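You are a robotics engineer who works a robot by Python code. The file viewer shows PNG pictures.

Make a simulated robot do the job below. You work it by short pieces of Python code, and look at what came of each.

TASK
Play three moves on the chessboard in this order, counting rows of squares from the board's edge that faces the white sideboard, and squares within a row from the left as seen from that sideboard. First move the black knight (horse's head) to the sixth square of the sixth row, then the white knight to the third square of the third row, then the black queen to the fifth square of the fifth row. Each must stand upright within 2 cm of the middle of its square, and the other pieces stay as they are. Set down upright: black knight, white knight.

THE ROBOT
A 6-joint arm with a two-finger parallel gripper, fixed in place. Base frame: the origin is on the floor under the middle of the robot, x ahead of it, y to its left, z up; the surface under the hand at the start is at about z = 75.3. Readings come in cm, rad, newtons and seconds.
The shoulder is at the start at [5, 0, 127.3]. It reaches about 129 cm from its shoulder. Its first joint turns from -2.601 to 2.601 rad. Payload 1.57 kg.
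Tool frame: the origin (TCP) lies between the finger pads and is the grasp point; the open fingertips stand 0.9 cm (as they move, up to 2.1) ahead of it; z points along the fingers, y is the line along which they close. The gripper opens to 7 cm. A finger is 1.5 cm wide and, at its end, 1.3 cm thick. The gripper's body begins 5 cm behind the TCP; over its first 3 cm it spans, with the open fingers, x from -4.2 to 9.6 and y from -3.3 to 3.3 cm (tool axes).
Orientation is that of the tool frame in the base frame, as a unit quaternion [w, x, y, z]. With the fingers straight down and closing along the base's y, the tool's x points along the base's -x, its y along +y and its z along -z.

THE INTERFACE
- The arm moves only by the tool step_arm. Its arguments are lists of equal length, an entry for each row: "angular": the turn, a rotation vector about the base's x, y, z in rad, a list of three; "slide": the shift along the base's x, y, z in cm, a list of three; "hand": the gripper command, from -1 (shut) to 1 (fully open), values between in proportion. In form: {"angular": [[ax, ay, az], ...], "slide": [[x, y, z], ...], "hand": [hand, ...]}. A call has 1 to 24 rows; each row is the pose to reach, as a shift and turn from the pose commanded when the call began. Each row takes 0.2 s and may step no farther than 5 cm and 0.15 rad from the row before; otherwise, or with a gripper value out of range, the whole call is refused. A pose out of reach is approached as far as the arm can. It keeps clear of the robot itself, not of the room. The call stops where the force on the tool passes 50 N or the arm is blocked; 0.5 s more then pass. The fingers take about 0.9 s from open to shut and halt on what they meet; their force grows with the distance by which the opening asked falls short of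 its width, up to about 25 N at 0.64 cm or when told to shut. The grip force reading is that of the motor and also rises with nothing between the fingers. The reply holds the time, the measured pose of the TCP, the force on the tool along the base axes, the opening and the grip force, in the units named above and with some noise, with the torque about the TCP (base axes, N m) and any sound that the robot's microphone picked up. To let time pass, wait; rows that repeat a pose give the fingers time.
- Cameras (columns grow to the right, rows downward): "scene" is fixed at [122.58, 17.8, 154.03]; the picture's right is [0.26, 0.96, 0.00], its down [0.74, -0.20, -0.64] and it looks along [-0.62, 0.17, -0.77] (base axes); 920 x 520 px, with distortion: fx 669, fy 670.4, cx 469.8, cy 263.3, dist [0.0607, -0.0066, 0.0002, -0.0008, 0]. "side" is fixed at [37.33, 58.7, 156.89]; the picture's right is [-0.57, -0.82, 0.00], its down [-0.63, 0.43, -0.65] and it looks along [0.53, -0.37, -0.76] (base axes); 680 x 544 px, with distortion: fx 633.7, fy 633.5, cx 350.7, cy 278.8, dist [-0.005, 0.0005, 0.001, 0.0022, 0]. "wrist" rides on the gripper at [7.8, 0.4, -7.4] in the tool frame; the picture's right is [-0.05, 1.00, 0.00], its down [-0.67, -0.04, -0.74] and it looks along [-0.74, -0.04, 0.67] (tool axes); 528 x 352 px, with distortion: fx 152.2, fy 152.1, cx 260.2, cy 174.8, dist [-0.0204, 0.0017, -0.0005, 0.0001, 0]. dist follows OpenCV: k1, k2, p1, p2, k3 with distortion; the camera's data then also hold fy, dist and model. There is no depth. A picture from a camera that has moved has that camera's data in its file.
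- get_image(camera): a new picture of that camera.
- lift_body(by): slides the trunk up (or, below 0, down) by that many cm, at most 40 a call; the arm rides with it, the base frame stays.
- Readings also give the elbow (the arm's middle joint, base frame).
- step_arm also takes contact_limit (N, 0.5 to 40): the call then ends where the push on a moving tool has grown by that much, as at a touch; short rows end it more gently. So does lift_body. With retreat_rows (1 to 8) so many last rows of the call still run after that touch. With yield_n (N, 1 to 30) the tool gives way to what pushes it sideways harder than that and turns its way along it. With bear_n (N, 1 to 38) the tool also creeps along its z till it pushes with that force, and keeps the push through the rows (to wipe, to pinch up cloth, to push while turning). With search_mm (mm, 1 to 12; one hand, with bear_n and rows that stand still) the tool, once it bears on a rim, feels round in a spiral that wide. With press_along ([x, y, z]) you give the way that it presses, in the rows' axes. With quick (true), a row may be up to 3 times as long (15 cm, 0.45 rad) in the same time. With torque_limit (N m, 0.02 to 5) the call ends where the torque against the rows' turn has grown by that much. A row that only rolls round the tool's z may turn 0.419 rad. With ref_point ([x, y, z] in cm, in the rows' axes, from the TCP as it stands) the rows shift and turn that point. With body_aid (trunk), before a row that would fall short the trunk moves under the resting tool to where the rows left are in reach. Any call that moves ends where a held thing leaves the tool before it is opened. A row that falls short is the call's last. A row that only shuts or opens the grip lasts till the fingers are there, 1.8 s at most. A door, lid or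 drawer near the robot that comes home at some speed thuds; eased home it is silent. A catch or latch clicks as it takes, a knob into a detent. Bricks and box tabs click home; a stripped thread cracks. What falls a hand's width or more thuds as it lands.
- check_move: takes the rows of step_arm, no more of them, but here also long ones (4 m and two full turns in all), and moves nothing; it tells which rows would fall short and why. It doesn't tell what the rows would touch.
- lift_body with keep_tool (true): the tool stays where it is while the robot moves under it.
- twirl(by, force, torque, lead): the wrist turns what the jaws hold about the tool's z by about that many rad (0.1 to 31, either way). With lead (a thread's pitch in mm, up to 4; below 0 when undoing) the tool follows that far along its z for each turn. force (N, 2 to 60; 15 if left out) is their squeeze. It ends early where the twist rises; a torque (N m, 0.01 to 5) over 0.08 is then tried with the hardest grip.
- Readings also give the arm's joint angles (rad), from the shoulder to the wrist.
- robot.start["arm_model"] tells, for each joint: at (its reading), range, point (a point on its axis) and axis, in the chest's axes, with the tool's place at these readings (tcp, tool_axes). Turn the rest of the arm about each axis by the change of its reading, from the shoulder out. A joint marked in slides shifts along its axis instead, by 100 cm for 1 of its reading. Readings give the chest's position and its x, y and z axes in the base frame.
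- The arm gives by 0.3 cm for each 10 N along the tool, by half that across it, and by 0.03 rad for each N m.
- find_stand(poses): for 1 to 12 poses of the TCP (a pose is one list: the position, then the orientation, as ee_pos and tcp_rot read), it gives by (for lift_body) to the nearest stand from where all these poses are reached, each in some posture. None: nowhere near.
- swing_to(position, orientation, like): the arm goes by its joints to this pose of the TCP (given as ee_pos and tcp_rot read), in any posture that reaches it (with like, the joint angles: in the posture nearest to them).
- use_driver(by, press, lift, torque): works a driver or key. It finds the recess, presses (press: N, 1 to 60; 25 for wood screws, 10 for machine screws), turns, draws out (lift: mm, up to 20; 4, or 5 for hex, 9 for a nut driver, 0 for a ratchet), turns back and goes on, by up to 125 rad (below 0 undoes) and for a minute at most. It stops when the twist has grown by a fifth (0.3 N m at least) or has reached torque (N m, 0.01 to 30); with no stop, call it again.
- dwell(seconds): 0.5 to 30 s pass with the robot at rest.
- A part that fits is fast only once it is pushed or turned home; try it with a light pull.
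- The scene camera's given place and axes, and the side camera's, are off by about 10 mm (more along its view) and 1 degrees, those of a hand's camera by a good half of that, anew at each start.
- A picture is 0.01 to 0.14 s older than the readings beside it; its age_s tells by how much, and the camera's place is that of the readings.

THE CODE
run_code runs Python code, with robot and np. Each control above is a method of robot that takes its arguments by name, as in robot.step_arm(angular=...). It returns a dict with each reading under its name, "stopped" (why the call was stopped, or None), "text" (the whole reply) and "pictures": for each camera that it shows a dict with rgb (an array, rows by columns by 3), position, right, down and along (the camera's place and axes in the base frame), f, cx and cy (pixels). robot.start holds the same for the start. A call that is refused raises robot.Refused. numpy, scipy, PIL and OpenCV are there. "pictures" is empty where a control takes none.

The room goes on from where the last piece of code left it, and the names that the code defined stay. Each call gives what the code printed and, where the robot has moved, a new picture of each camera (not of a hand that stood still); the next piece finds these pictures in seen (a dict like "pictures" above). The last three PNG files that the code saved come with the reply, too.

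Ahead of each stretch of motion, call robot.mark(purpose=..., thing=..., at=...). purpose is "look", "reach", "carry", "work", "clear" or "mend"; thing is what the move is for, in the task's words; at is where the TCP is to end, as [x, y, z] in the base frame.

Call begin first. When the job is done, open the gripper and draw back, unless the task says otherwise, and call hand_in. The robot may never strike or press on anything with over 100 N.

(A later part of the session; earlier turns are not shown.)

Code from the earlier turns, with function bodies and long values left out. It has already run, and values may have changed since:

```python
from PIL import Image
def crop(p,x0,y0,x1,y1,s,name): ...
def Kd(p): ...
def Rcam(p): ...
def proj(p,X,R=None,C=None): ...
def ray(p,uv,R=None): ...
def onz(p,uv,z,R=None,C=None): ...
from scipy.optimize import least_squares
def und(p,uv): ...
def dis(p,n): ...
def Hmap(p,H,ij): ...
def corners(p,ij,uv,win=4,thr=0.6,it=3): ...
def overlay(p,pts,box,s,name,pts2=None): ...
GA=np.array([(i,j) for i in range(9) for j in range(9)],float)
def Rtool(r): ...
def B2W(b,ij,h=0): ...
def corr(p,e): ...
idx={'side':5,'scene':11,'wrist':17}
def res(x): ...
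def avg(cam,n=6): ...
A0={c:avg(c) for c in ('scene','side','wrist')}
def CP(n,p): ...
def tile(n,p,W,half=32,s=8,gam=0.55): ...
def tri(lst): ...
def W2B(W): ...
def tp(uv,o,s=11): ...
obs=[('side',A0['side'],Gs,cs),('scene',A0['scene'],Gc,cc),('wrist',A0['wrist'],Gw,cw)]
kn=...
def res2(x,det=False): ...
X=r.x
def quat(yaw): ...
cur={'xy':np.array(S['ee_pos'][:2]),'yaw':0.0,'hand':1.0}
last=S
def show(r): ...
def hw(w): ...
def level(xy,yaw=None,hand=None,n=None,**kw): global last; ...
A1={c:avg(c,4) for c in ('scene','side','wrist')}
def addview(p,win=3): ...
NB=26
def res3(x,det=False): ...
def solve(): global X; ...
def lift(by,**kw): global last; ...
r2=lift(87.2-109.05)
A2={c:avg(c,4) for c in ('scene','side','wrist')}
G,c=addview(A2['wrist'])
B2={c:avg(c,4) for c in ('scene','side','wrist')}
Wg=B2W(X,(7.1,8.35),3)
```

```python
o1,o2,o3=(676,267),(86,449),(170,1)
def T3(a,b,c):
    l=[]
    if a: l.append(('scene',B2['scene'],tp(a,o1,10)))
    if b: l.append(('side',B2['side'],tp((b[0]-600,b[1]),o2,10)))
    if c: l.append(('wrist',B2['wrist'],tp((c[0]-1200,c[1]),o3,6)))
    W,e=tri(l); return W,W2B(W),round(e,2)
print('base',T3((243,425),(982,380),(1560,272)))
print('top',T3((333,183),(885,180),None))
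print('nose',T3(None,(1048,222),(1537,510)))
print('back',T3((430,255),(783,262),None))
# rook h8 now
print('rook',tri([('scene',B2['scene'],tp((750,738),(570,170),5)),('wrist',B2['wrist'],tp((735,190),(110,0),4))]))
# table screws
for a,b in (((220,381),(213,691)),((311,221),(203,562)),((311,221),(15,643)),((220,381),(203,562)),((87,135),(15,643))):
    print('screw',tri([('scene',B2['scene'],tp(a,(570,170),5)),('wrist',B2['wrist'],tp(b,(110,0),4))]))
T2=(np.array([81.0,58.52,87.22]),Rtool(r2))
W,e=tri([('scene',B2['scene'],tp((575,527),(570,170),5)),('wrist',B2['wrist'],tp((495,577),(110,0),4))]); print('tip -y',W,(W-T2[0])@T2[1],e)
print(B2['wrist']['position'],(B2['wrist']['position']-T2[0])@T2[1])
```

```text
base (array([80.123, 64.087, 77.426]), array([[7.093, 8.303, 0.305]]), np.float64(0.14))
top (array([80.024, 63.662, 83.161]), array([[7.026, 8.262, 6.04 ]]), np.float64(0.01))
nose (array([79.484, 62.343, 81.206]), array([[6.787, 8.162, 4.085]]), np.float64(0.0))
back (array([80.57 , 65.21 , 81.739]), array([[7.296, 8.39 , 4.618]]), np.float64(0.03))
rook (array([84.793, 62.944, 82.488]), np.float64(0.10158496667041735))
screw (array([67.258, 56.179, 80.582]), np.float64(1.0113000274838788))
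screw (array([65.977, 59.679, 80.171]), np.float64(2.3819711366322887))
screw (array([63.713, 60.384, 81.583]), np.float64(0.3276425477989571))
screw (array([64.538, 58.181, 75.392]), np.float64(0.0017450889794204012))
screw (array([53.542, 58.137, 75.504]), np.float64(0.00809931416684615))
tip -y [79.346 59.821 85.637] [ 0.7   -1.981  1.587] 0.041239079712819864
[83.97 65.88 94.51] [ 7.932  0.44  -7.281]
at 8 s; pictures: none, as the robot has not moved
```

```python
bk=np.array([80.12,64.05,X[2]+4.6])
robot.mark(purpose='reach',thing='black knight',at=bk.tolist())
r3=level(bk-[0,0.06,0],-1.92,hw(3.0),n=4)
A3={c:avg(c,4) for c in ('scene','side','wrist')}
crop(A3['wrist'],150,20,380,220,5,'a.png')
crop(A3['scene'],640,220,800,380,6,'b.png')
def tcp_from_cam(p):
    # mean tool place from the camera's given place
    return p['position']
pts=[bk*[1,1,0]+[0,0,X[2]+h] for h in (0.5,2,4,6)]
e=np.array(r3['ee_pos'])
overlay(A3['wrist'],proj(A3['wrist'],pts,*CP('wrist',A3['wrist'])),(150,20,380,220),5,'a.png',proj(A3['wrist'],[e-[0,0,h] for h in (0,2,4,6,8,10)],*CP('wrist',A3['wrist'])))
```

```text
time: 9.4
ee_pos: [79.97, 64.25, 87.25]
tcp_rot: [-0.001, 0.818, 0.576, -0.001]
contact_force: [0.3, -0.1, 0.0]
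wrist_torque: [-0.01, -0.01, -0.04]
gripper_width: 3.0
grip_force: 0.0
joint angles: [-0.709, 0.0, 0.255, 0.253, 0.002, -1.571, 2.623]
elbow: [72.3, 57.53, 105.56]
joints allow a turn about the tool's z of: [0.349, -5.585]
trunk travel left (down, up): [-55.0, 42.0]
chest position: [0.03, 0.05, 105.76]
chest axes: [[1.0, 0.0, -0.0001], [0.0, 1.0, -0.0001], [0.0001, 0.0001, 1.0]]
at 9 s; pictures: scene, wrist, side, b.png, a.png
```

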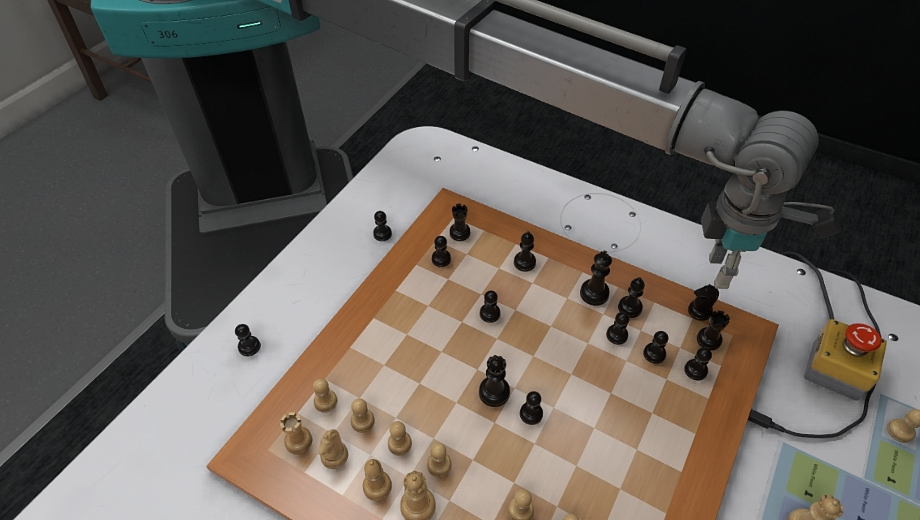

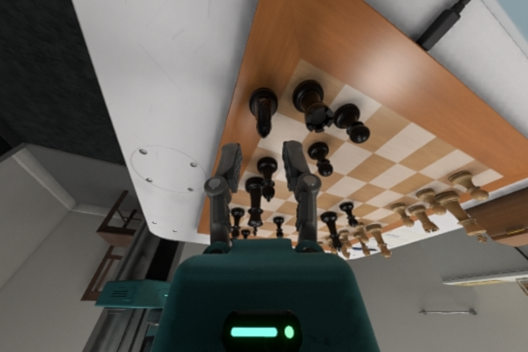

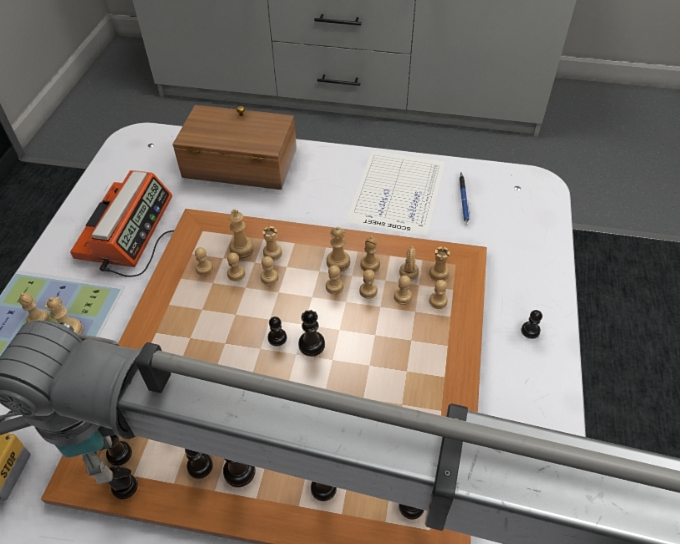

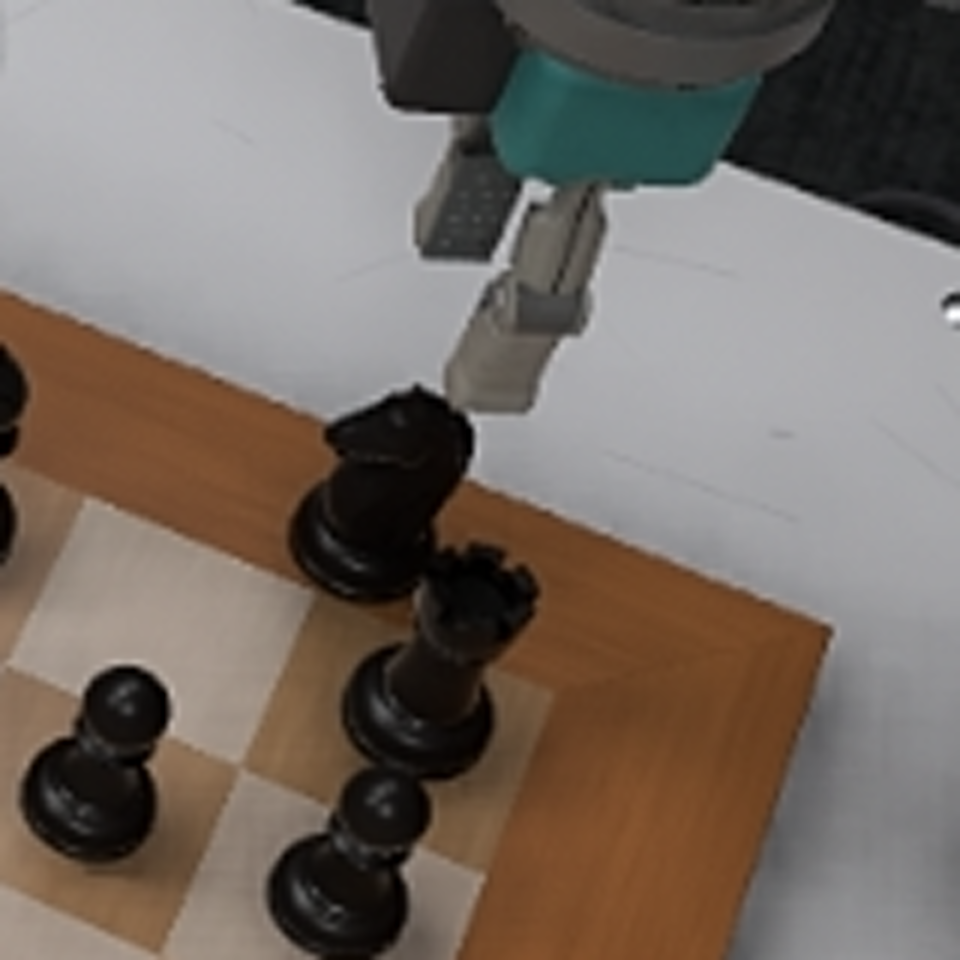

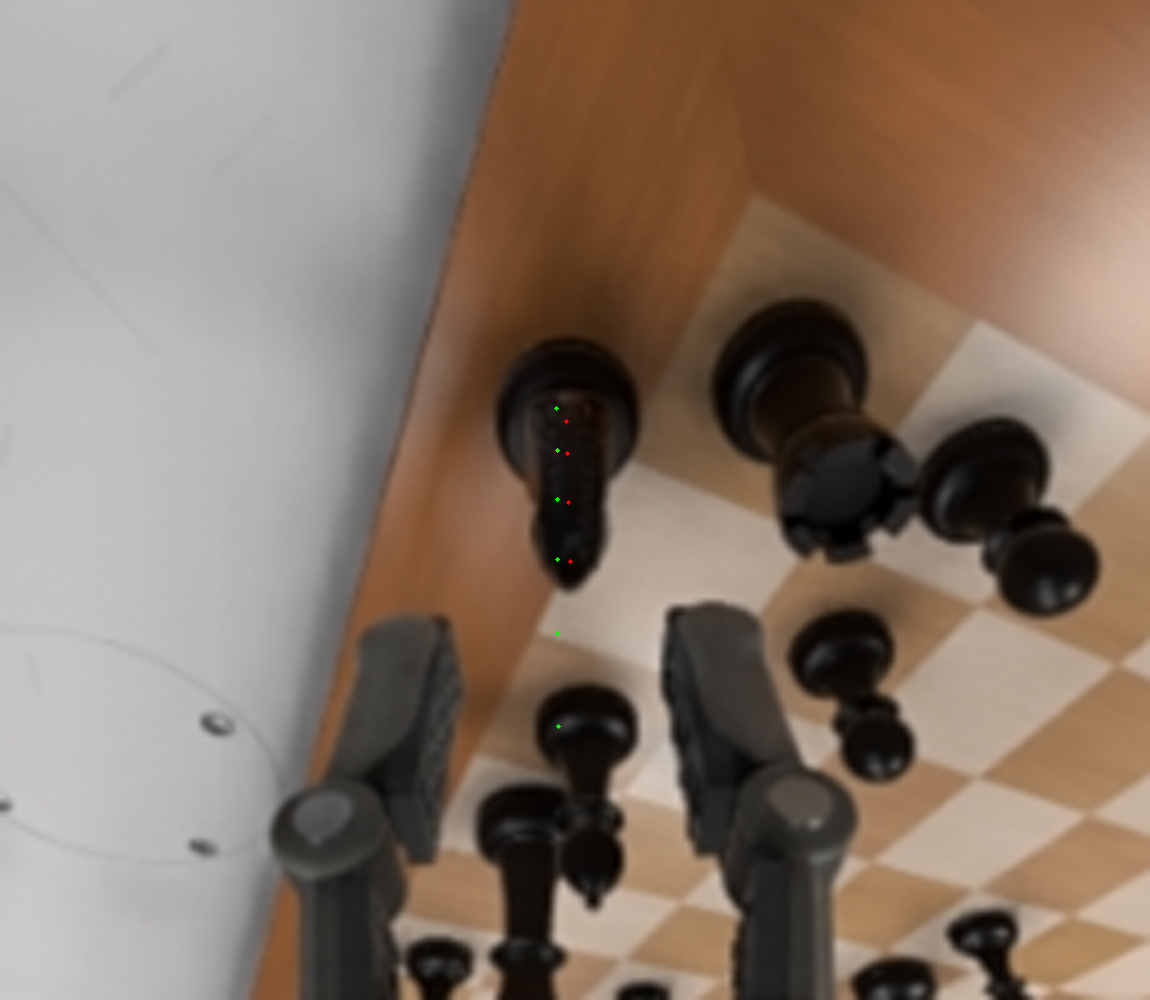

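```python
r4=lift(81.7-87.23,contact_limit=4)
A4={c:avg(c,2) for c in ('scene','wrist')}
crop(A4['wrist'],150,60,380,260,5,'a.png')
crop(A4['scene'],640,220,800,380,6,'b.png')
```

```text
time: 13.4
ee_pos: [80.08, 64.25, 81.5]
tcp_rot: [-0.001, 0.818, 0.576, 0.0]
contact_force: [-0.2, 0.9, 0.2]
wrist_torque: [0.02, 0.01, -0.01]
gripper_width: 3.0
grip_force: 0.0
joint angles: [-0.707, 0.0, 0.255, 0.253, 0.003, -1.571, 2.621]
elbow: [72.6, 57.41, 99.87]
trunk travel left (down, up): [-49.4, 47.6]
chest position: [0.02, -0.07, 100.2]
chest axes: [[1.0, 0.0, -0.0002], [0.0, 1.0, -0.0001], [0.0002, 0.0001, 1.0]]
at 13 s; pictures: scene, wrist, side, a.png, b.png
```

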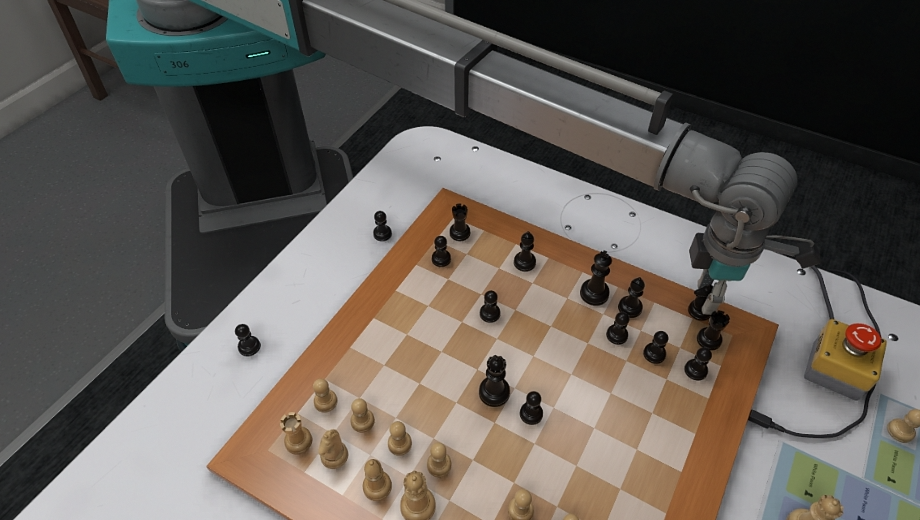

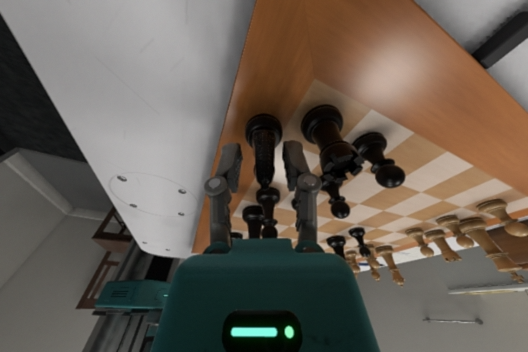

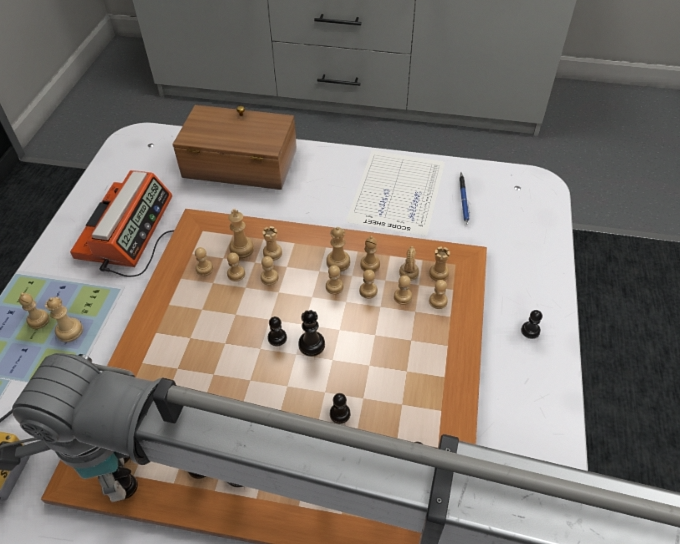

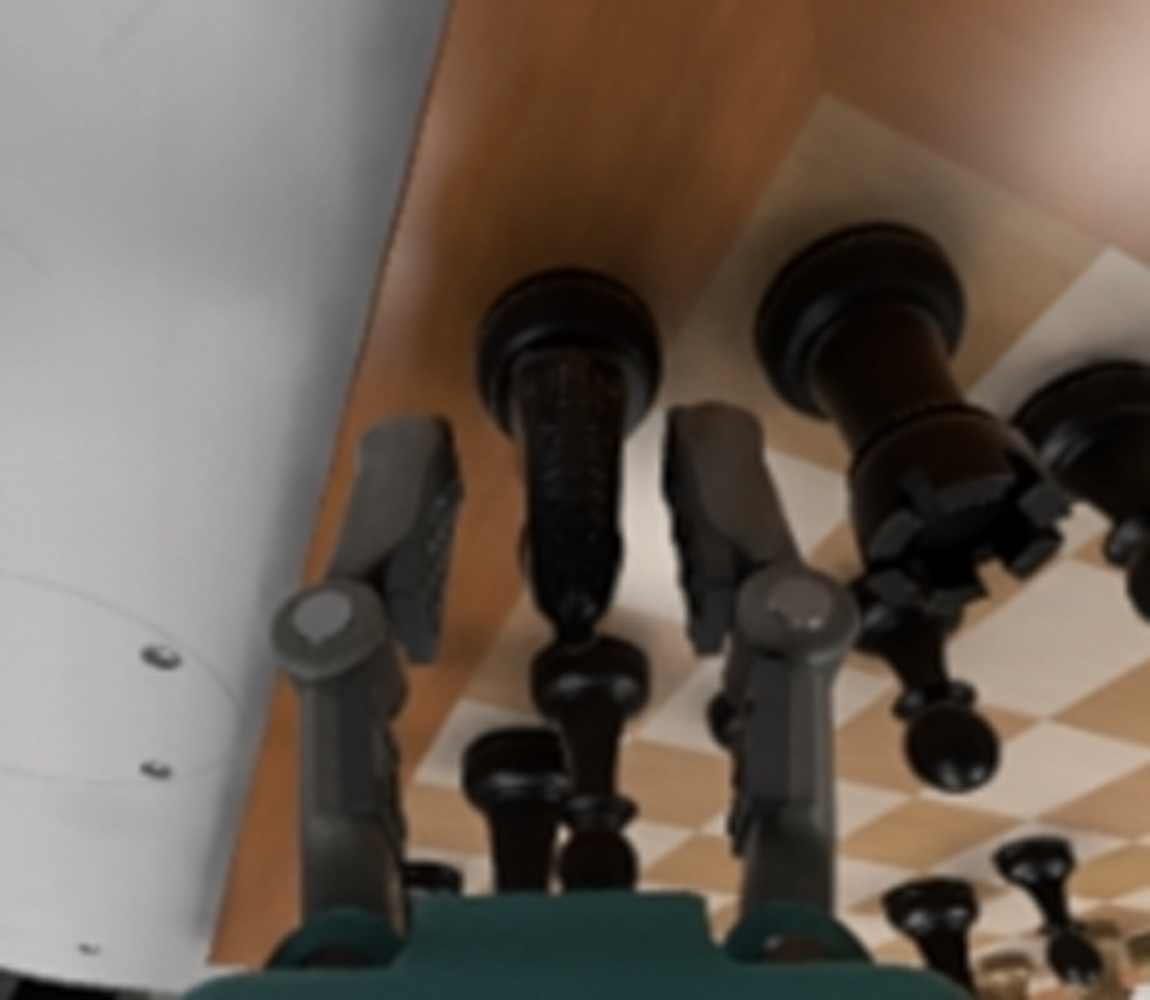

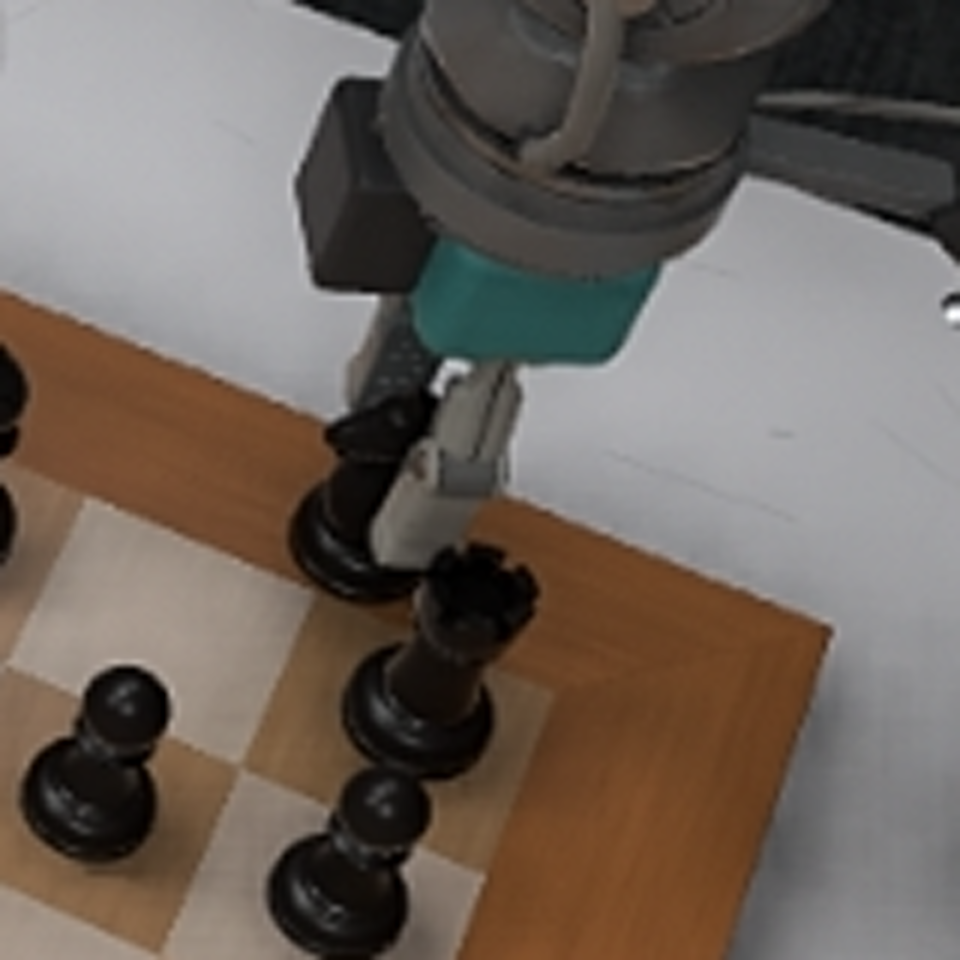

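```python
r5=level(cur['xy']+[0.07,-0.13],hand=hw(0.8),n=5)
A5={c:avg(c,2) for c in ('scene','wrist')}
crop(A5['wrist'],150,60,380,260,5,'a.png')
crop(A5['scene'],640,220,800,380,6,'b.png')
```

```text
time: 15.2
ee_pos: [80.07, 64.03, 81.62]
tcp_rot: [-0.003, 0.819, 0.574, 0.0]
contact_force: [-0.4, -0.3, -0.7]
wrist_torque: [0.0, -0.03, 0.0]
gripper_width: 1.63
grip_force: 17.9
joint angles: [-0.705, 0.0, 0.255, 0.253, 0.003, -1.571, 2.625]
elbow: [72.32, 57.35, 100.03]
joints allow a turn about the tool's z of: [0.349, -5.585]
trunk travel left (down, up): [-49.4, 47.6]
chest position: [-0.03, 0.05, 100.16]
chest axes: [[1.0, 0.0, -0.0001], [0.0, 1.0, -0.0001], [0.0001, 0.0001, 1.0]]
at 15 s; pictures: scene, wrist, side, a.png, b.png
```

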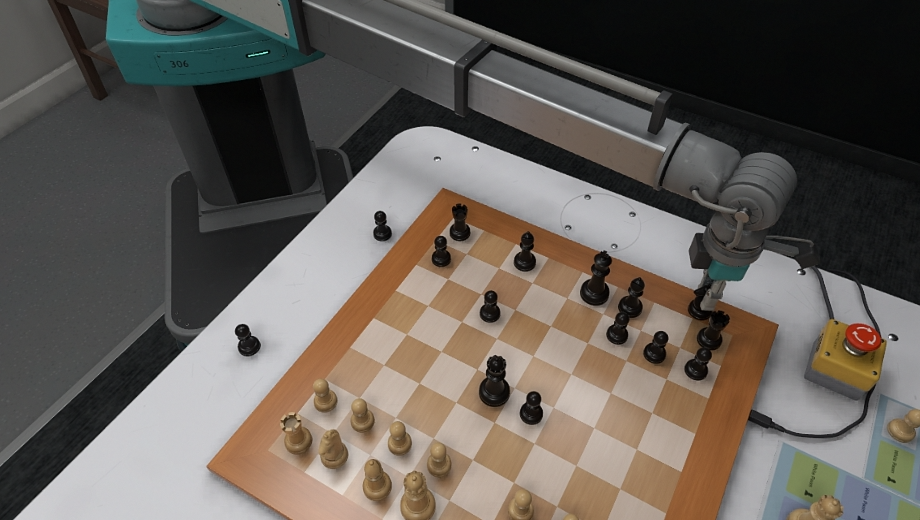

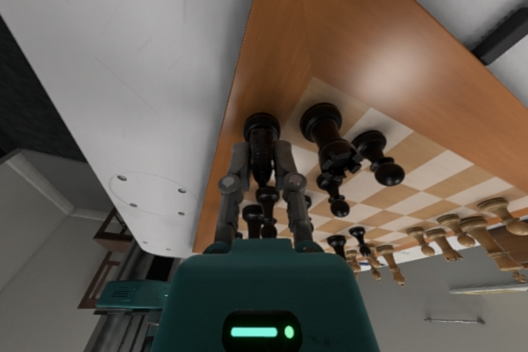

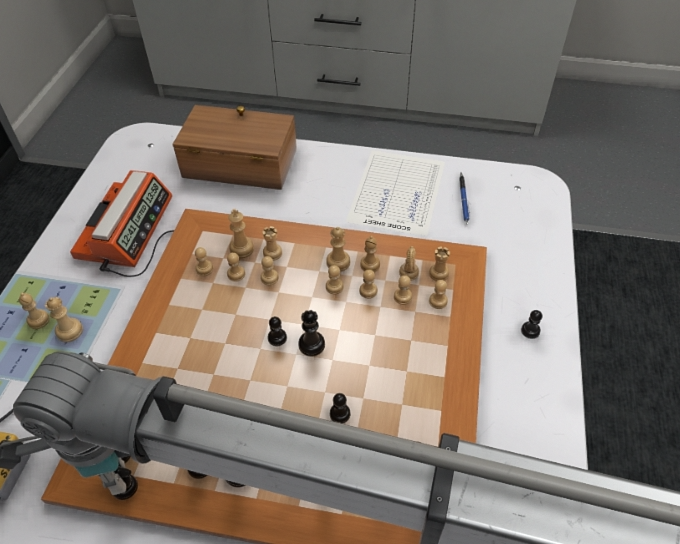

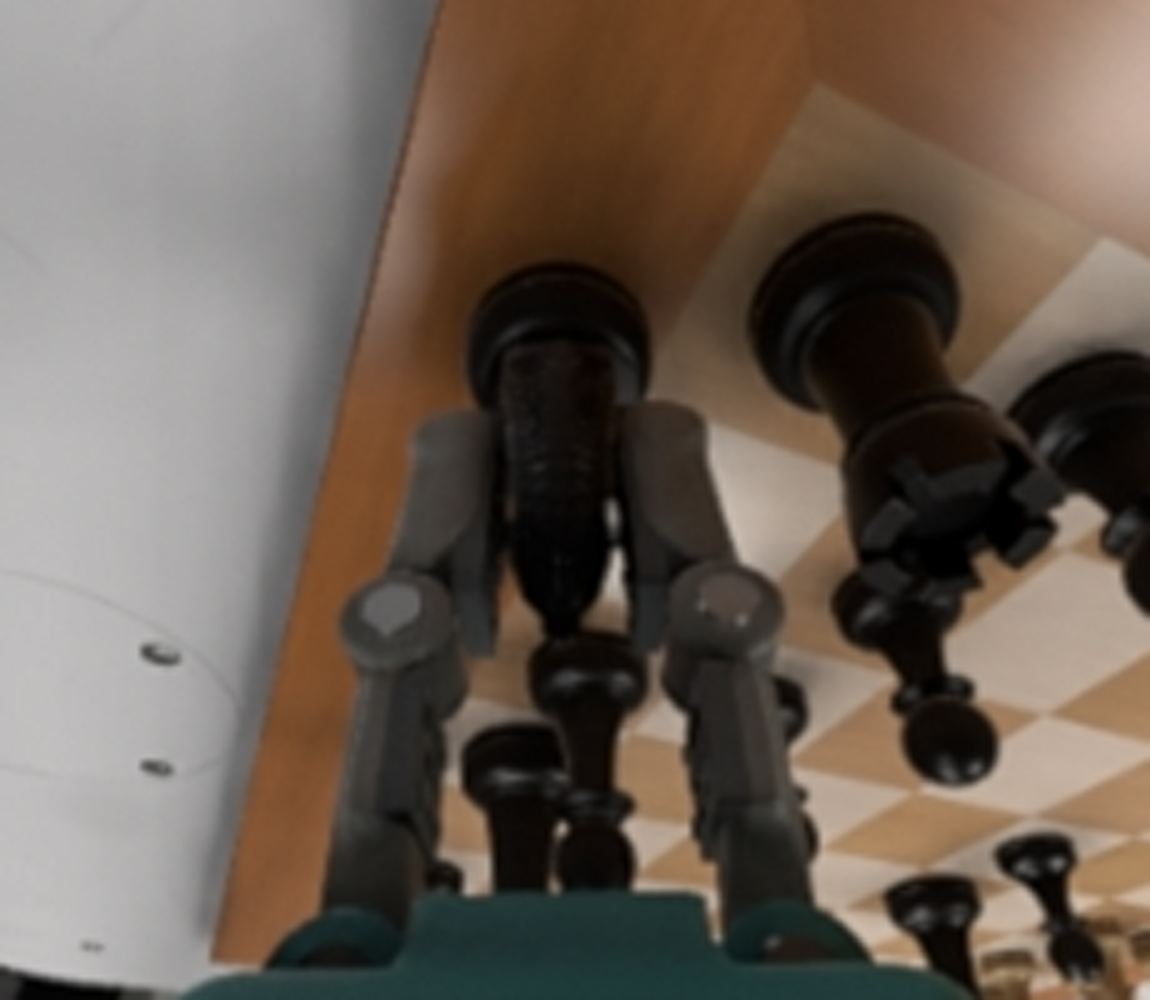

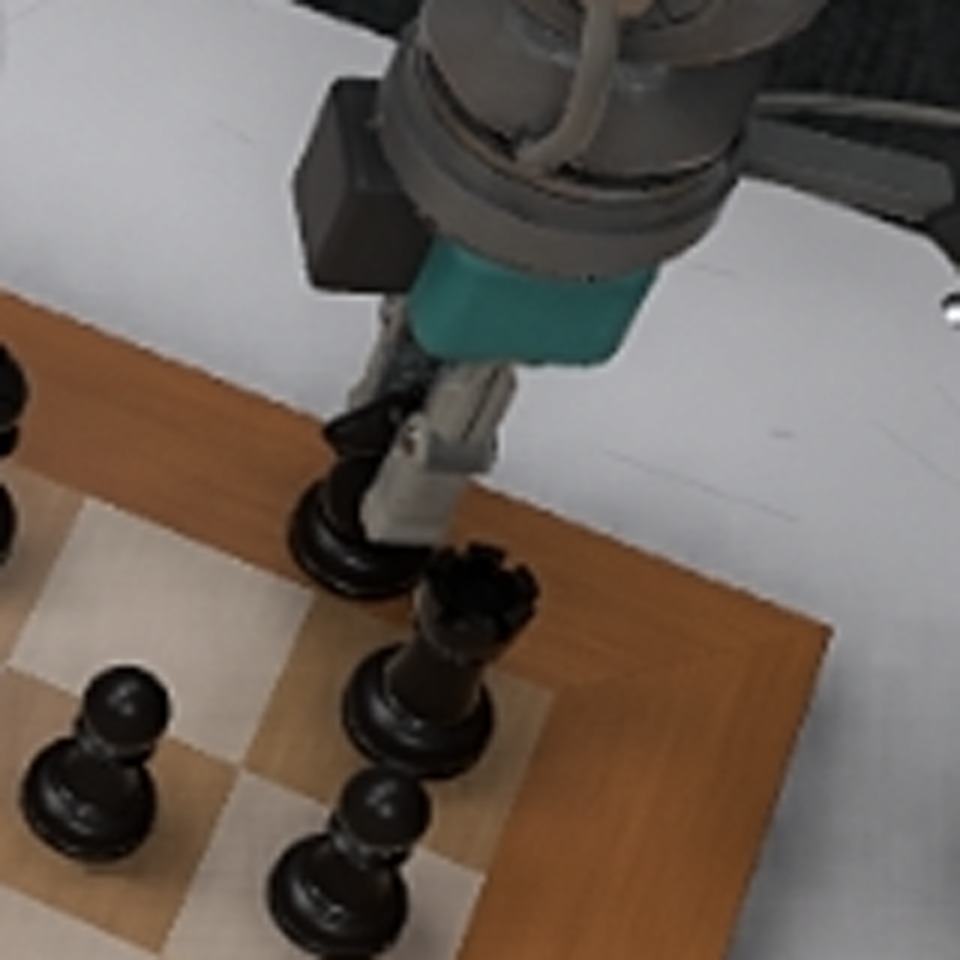

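```python
f6=B2W(X,(5.5,5.5))[0]; print(f6)
robot.mark(purpose='carry',thing='black knight',at=[f6[0],f6[1],81.6])
r6=lift(7.5)
if r6['stopped'] is None and r6['gripper_width']>1.2:
    cur['xy']=np.array([80.1,64.05])
    r7=level(f6)
A7={c:avg(c,2) for c in ('scene','wrist','side')}
crop(A7['wrist'],150,60,380,260,5,'a.png')
crop(A7['scene'],540,270,740,430,6,'b.png')
```

```text
[84.868 47.003 77.121]
time: 16.7
ee_pos: [80.16, 63.95, 89.04]
tcp_rot: [-0.001, 0.819, 0.574, 0.0]
contact_force: [-0.6, -0.3, -0.3]
wrist_torque: [0.01, -0.01, -0.04]
gripper_width: 1.63
grip_force: 17.7
joint angles: [-0.705, 0.0, 0.255, 0.253, 0.002, -1.571, 2.625]
elbow: [72.44, 57.68, 107.5]
trunk travel left (down, up): [-56.9, 40.1]
chest position: [-0.01, 0.07, 107.71]
chest axes: [[1.0, 0.0, -0.0002], [0.0, 1.0, -0.0001], [0.0002, 0.0001, 1.0]]
time: 19.0
ee_pos: [84.88, 47.03, 89.04]
tcp_rot: [-0.002, 0.819, 0.574, -0.001]
contact_force: [-0.1, -1.4, -1.0]
wrist_torque: [0.0, 0.01, 0.0]
gripper_width: 1.63
grip_force: 17.7
joint angles: [-0.531, 0.0, 0.223, 0.223, 0.003, -1.573, 2.45]
elbow: [76.3, 41.88, 107.31]
joints allow a turn about the tool's z of: [0.524, -5.411]
trunk travel left (down, up): [-56.9, 40.1]
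chest position: [-0.01, 0.07, 107.7]
chest axes: [[1.0, 0.0, -0.0002], [0.0, 1.0, -0.0001], [0.0002, 0.0001, 1.0]]
at 19 s; pictures: scene, wrist, side, a.png, b.png
```

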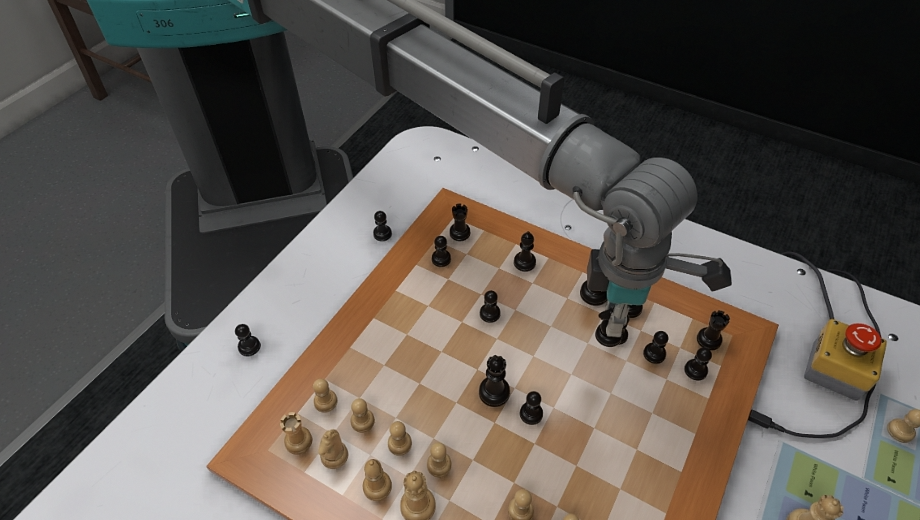

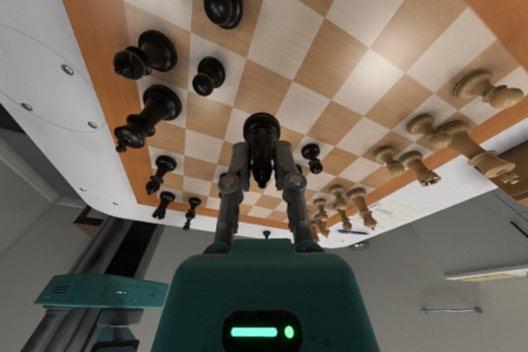

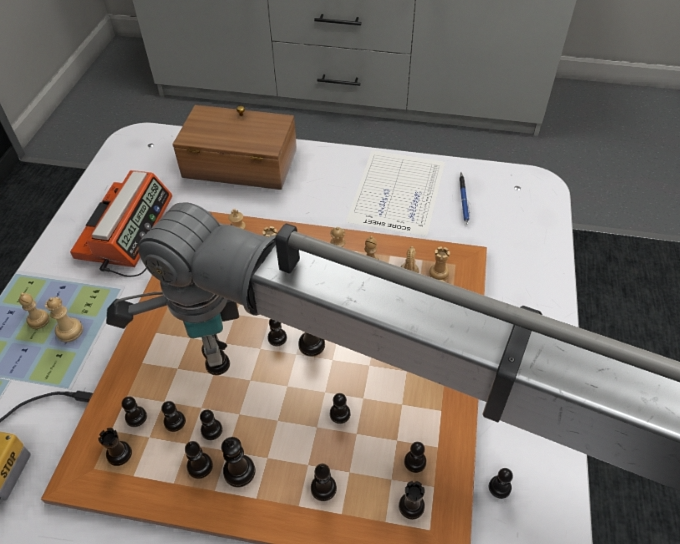

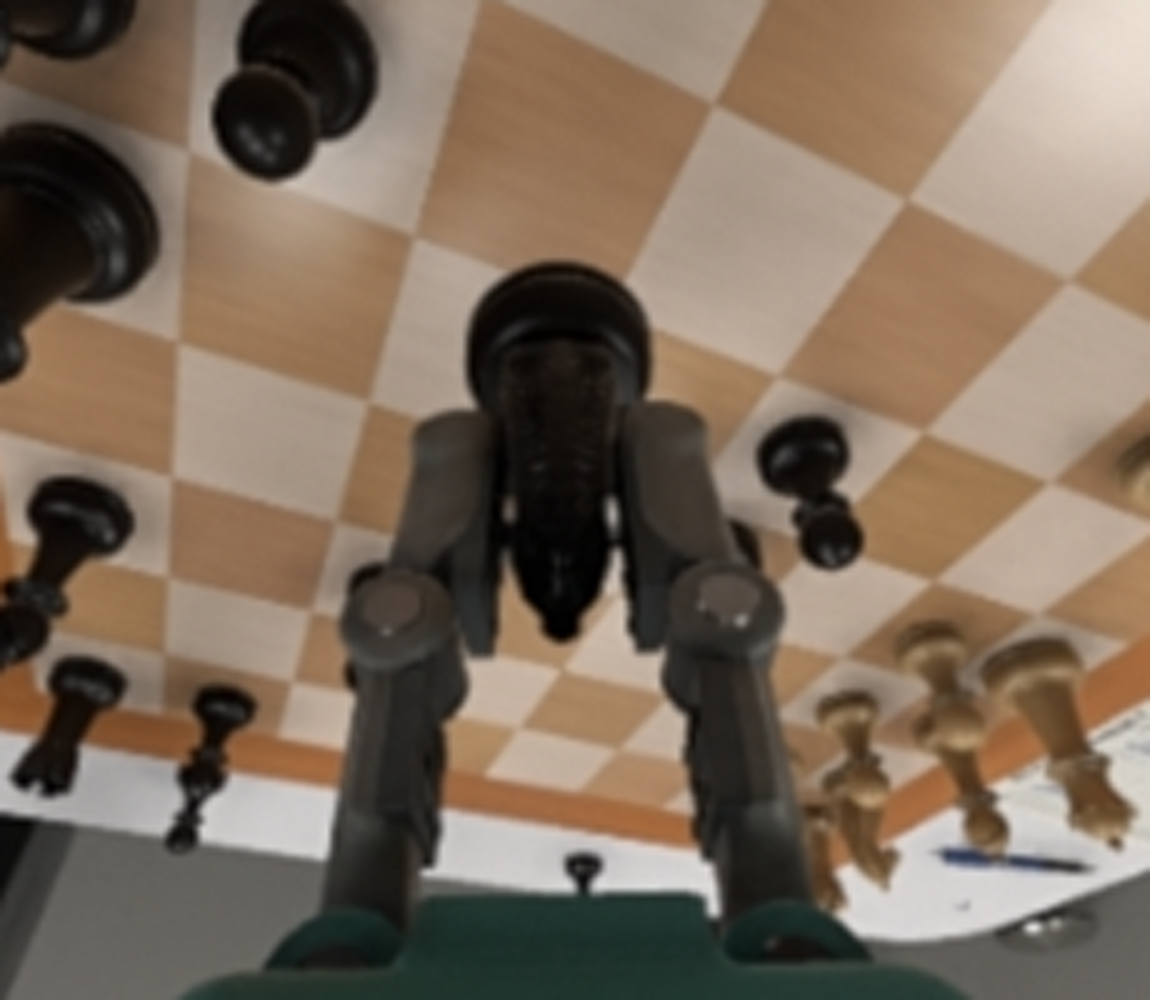

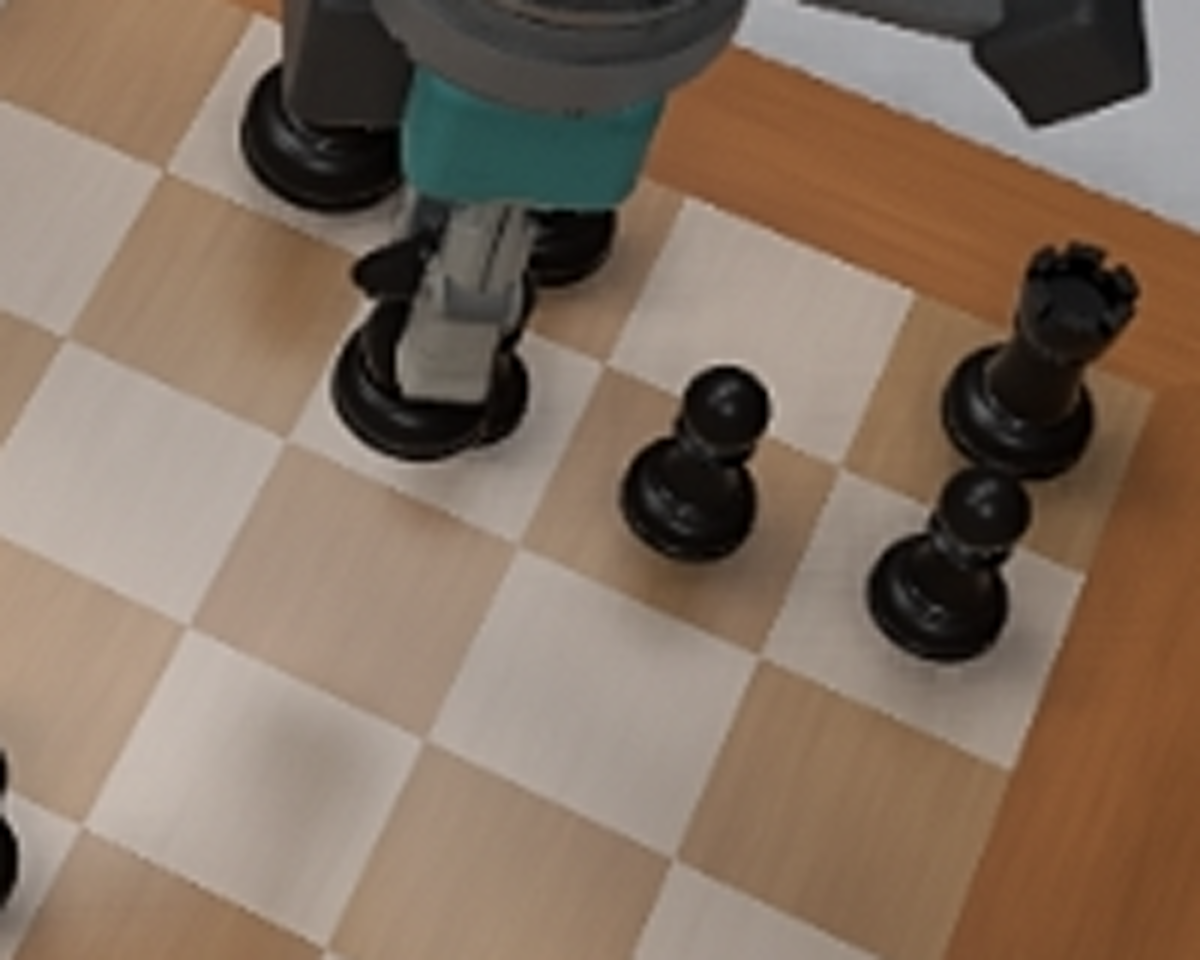

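```python
r8=lift(-7.58,contact_limit=3)
A8={c:avg(c,2) for c in ('scene','wrist')}
crop(A8['wrist'],150,60,380,260,5,'a.png')
crop(A8['scene'],540,270,740,430,6,'b.png')
```

```text
time: 24.4
ee_pos: [84.96, 47.1, 81.56]
tcp_rot: [-0.002, 0.819, 0.574, 0.0]
contact_force: [-0.5, -0.4, 2.8]
wrist_torque: [-0.02, -0.03, 0.03]
gripper_width: 1.63
grip_force: 17.7
joint angles: [-0.531, 0.0, 0.225, 0.223, 0.003, -1.571, 2.452]
elbow: [76.37, 42.09, 100.23]
trunk travel left (down, up): [-49.4, 47.6]
chest position: [-0.01, 0.03, 100.23]
chest axes: [[1.0, 0.0, 0.0001], [0.0, 1.0, 0.0], [-0.0001, 0.0, 1.0]]
stopped: the force on the tool changed by as much as was asked; the commanded pose is now the measured one
at 24 s; pictures: scene, wrist, side, a.png, b.png
```

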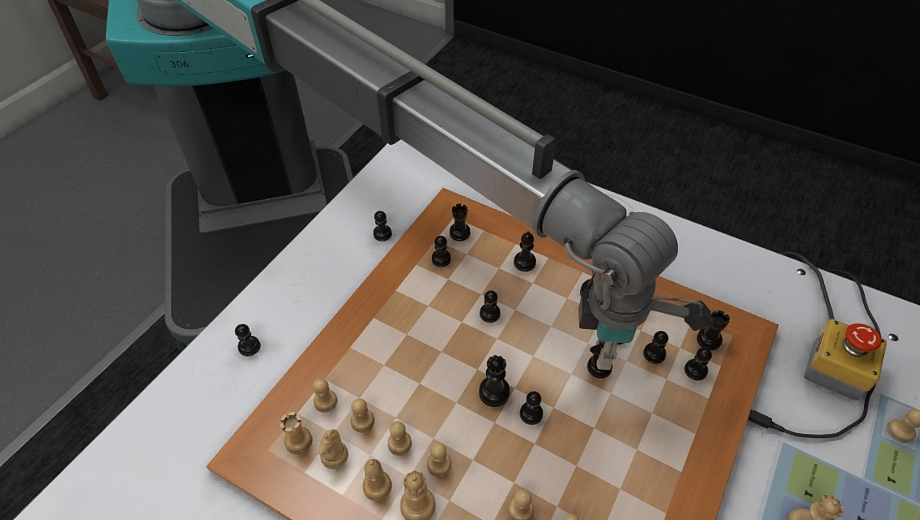

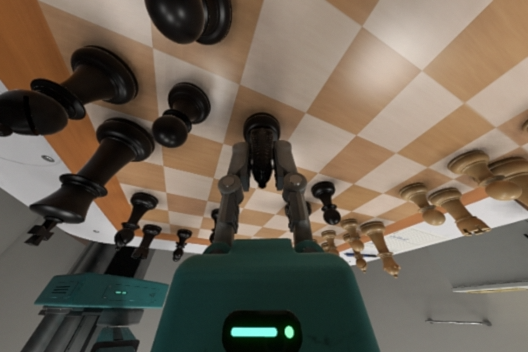

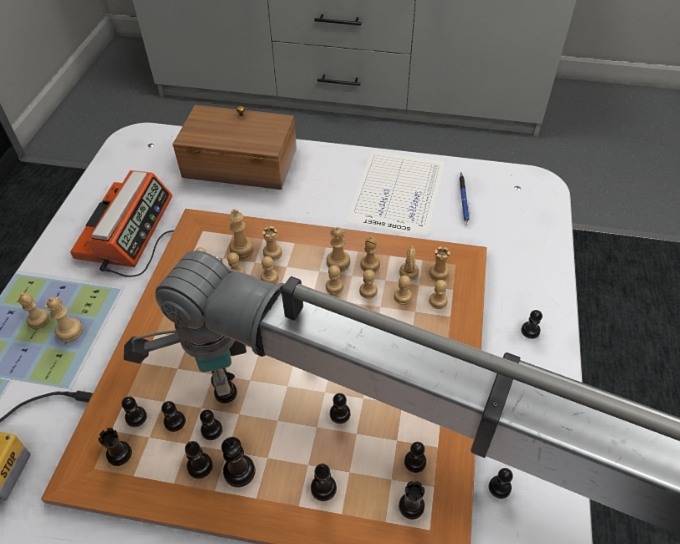

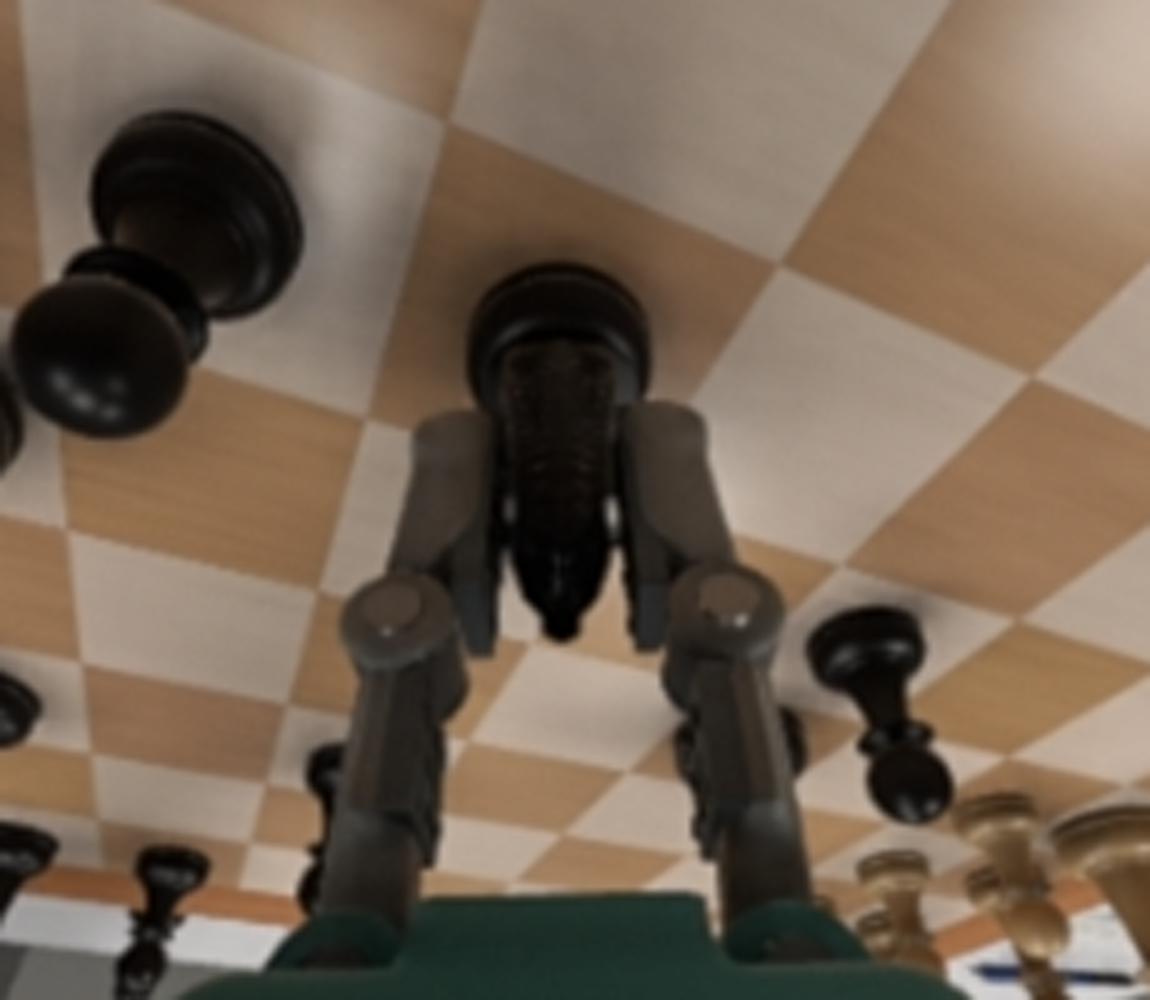

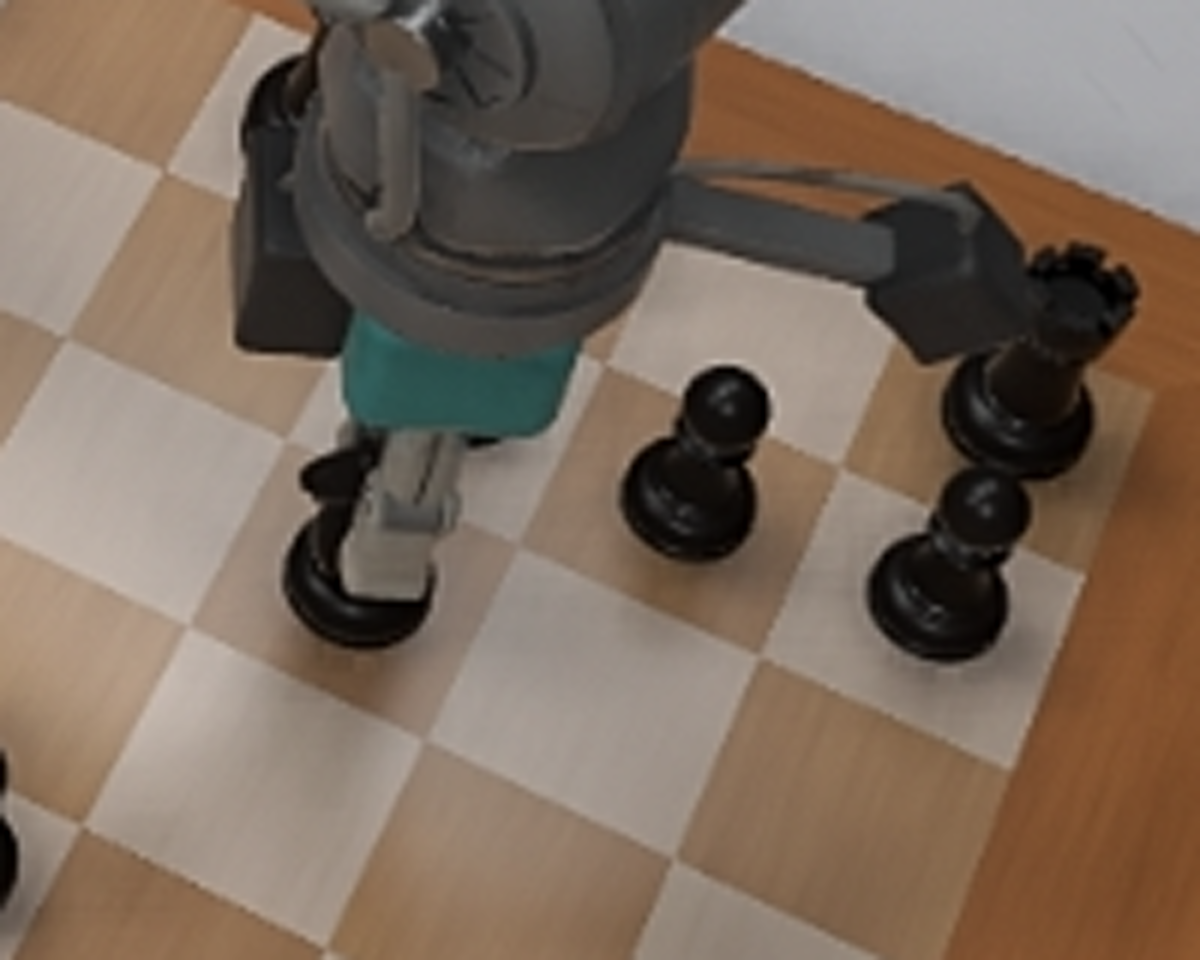

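```python
robot.mark(purpose='clear',thing='black knight',at=[84.9,47.05,89.2])
cur['xy']=np.array([84.92,47.07])
r9=level(cur['xy'],hand=hw(3.0),n=4)
if r9['gripper_width']>2.7:
    r10=lift(7.65)
A10={c:avg(c,4) for c in ('scene','wrist','side')}
crop(A10['wrist'],150,40,380,260,5,'a.png')
Image.fromarray(np.hstack([tile(n,A10[n],B2W(X,(1.5,.5),3),32,11,1)[0] for n in ('scene','side')])).save('b.png')
```

```text
time: 25.6
ee_pos: [84.99, 47.11, 81.54]
tcp_rot: [-0.002, 0.819, 0.574, 0.0]
contact_force: [0.4, 0.1, -0.3]
mean force: [0.03, 0.36, 0.63]
wrist_torque: [0.02, -0.02, -0.02]
gripper_width: 2.98
grip_force: 0.1
joint angles: [-0.531, 0.0, 0.225, 0.223, 0.002, -1.571, 2.452]
elbow: [76.37, 42.09, 100.23]
joints allow a turn about the tool's z of: [0.524, -5.411]
trunk travel left (down, up): [-49.4, 47.6]
chest position: [0.0, 0.03, 100.22]
chest axes: [[1.0, 0.0, -0.0001], [0.0, 1.0, 0.0], [0.0001, 0.0, 1.0]]
time: 27.0
ee_pos: [84.98, 47.07, 89.14]
tcp_rot: [-0.002, 0.819, 0.574, 0.0]
contact_force: [0.3, 0.3, 0.3]
wrist_torque: [-0.01, 0.01, -0.01]
gripper_width: 2.98
grip_force: 0.0
joint angles: [-0.532, 0.0, 0.225, 0.223, 0.002, -1.571, 2.452]
elbow: [76.62, 41.94, 107.87]
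trunk travel left (down, up): [-57.1, 39.9]
chest position: [-0.09, -0.01, 107.9]
chest axes: [[1.0, 0.0, -0.0001], [0.0, 1.0, -0.0001], [0.0001, 0.0001, 1.0]]
scene origin 301 420
side origin 373 225
at 27 s; pictures: scene, wrist, side, a.png, b.png
```

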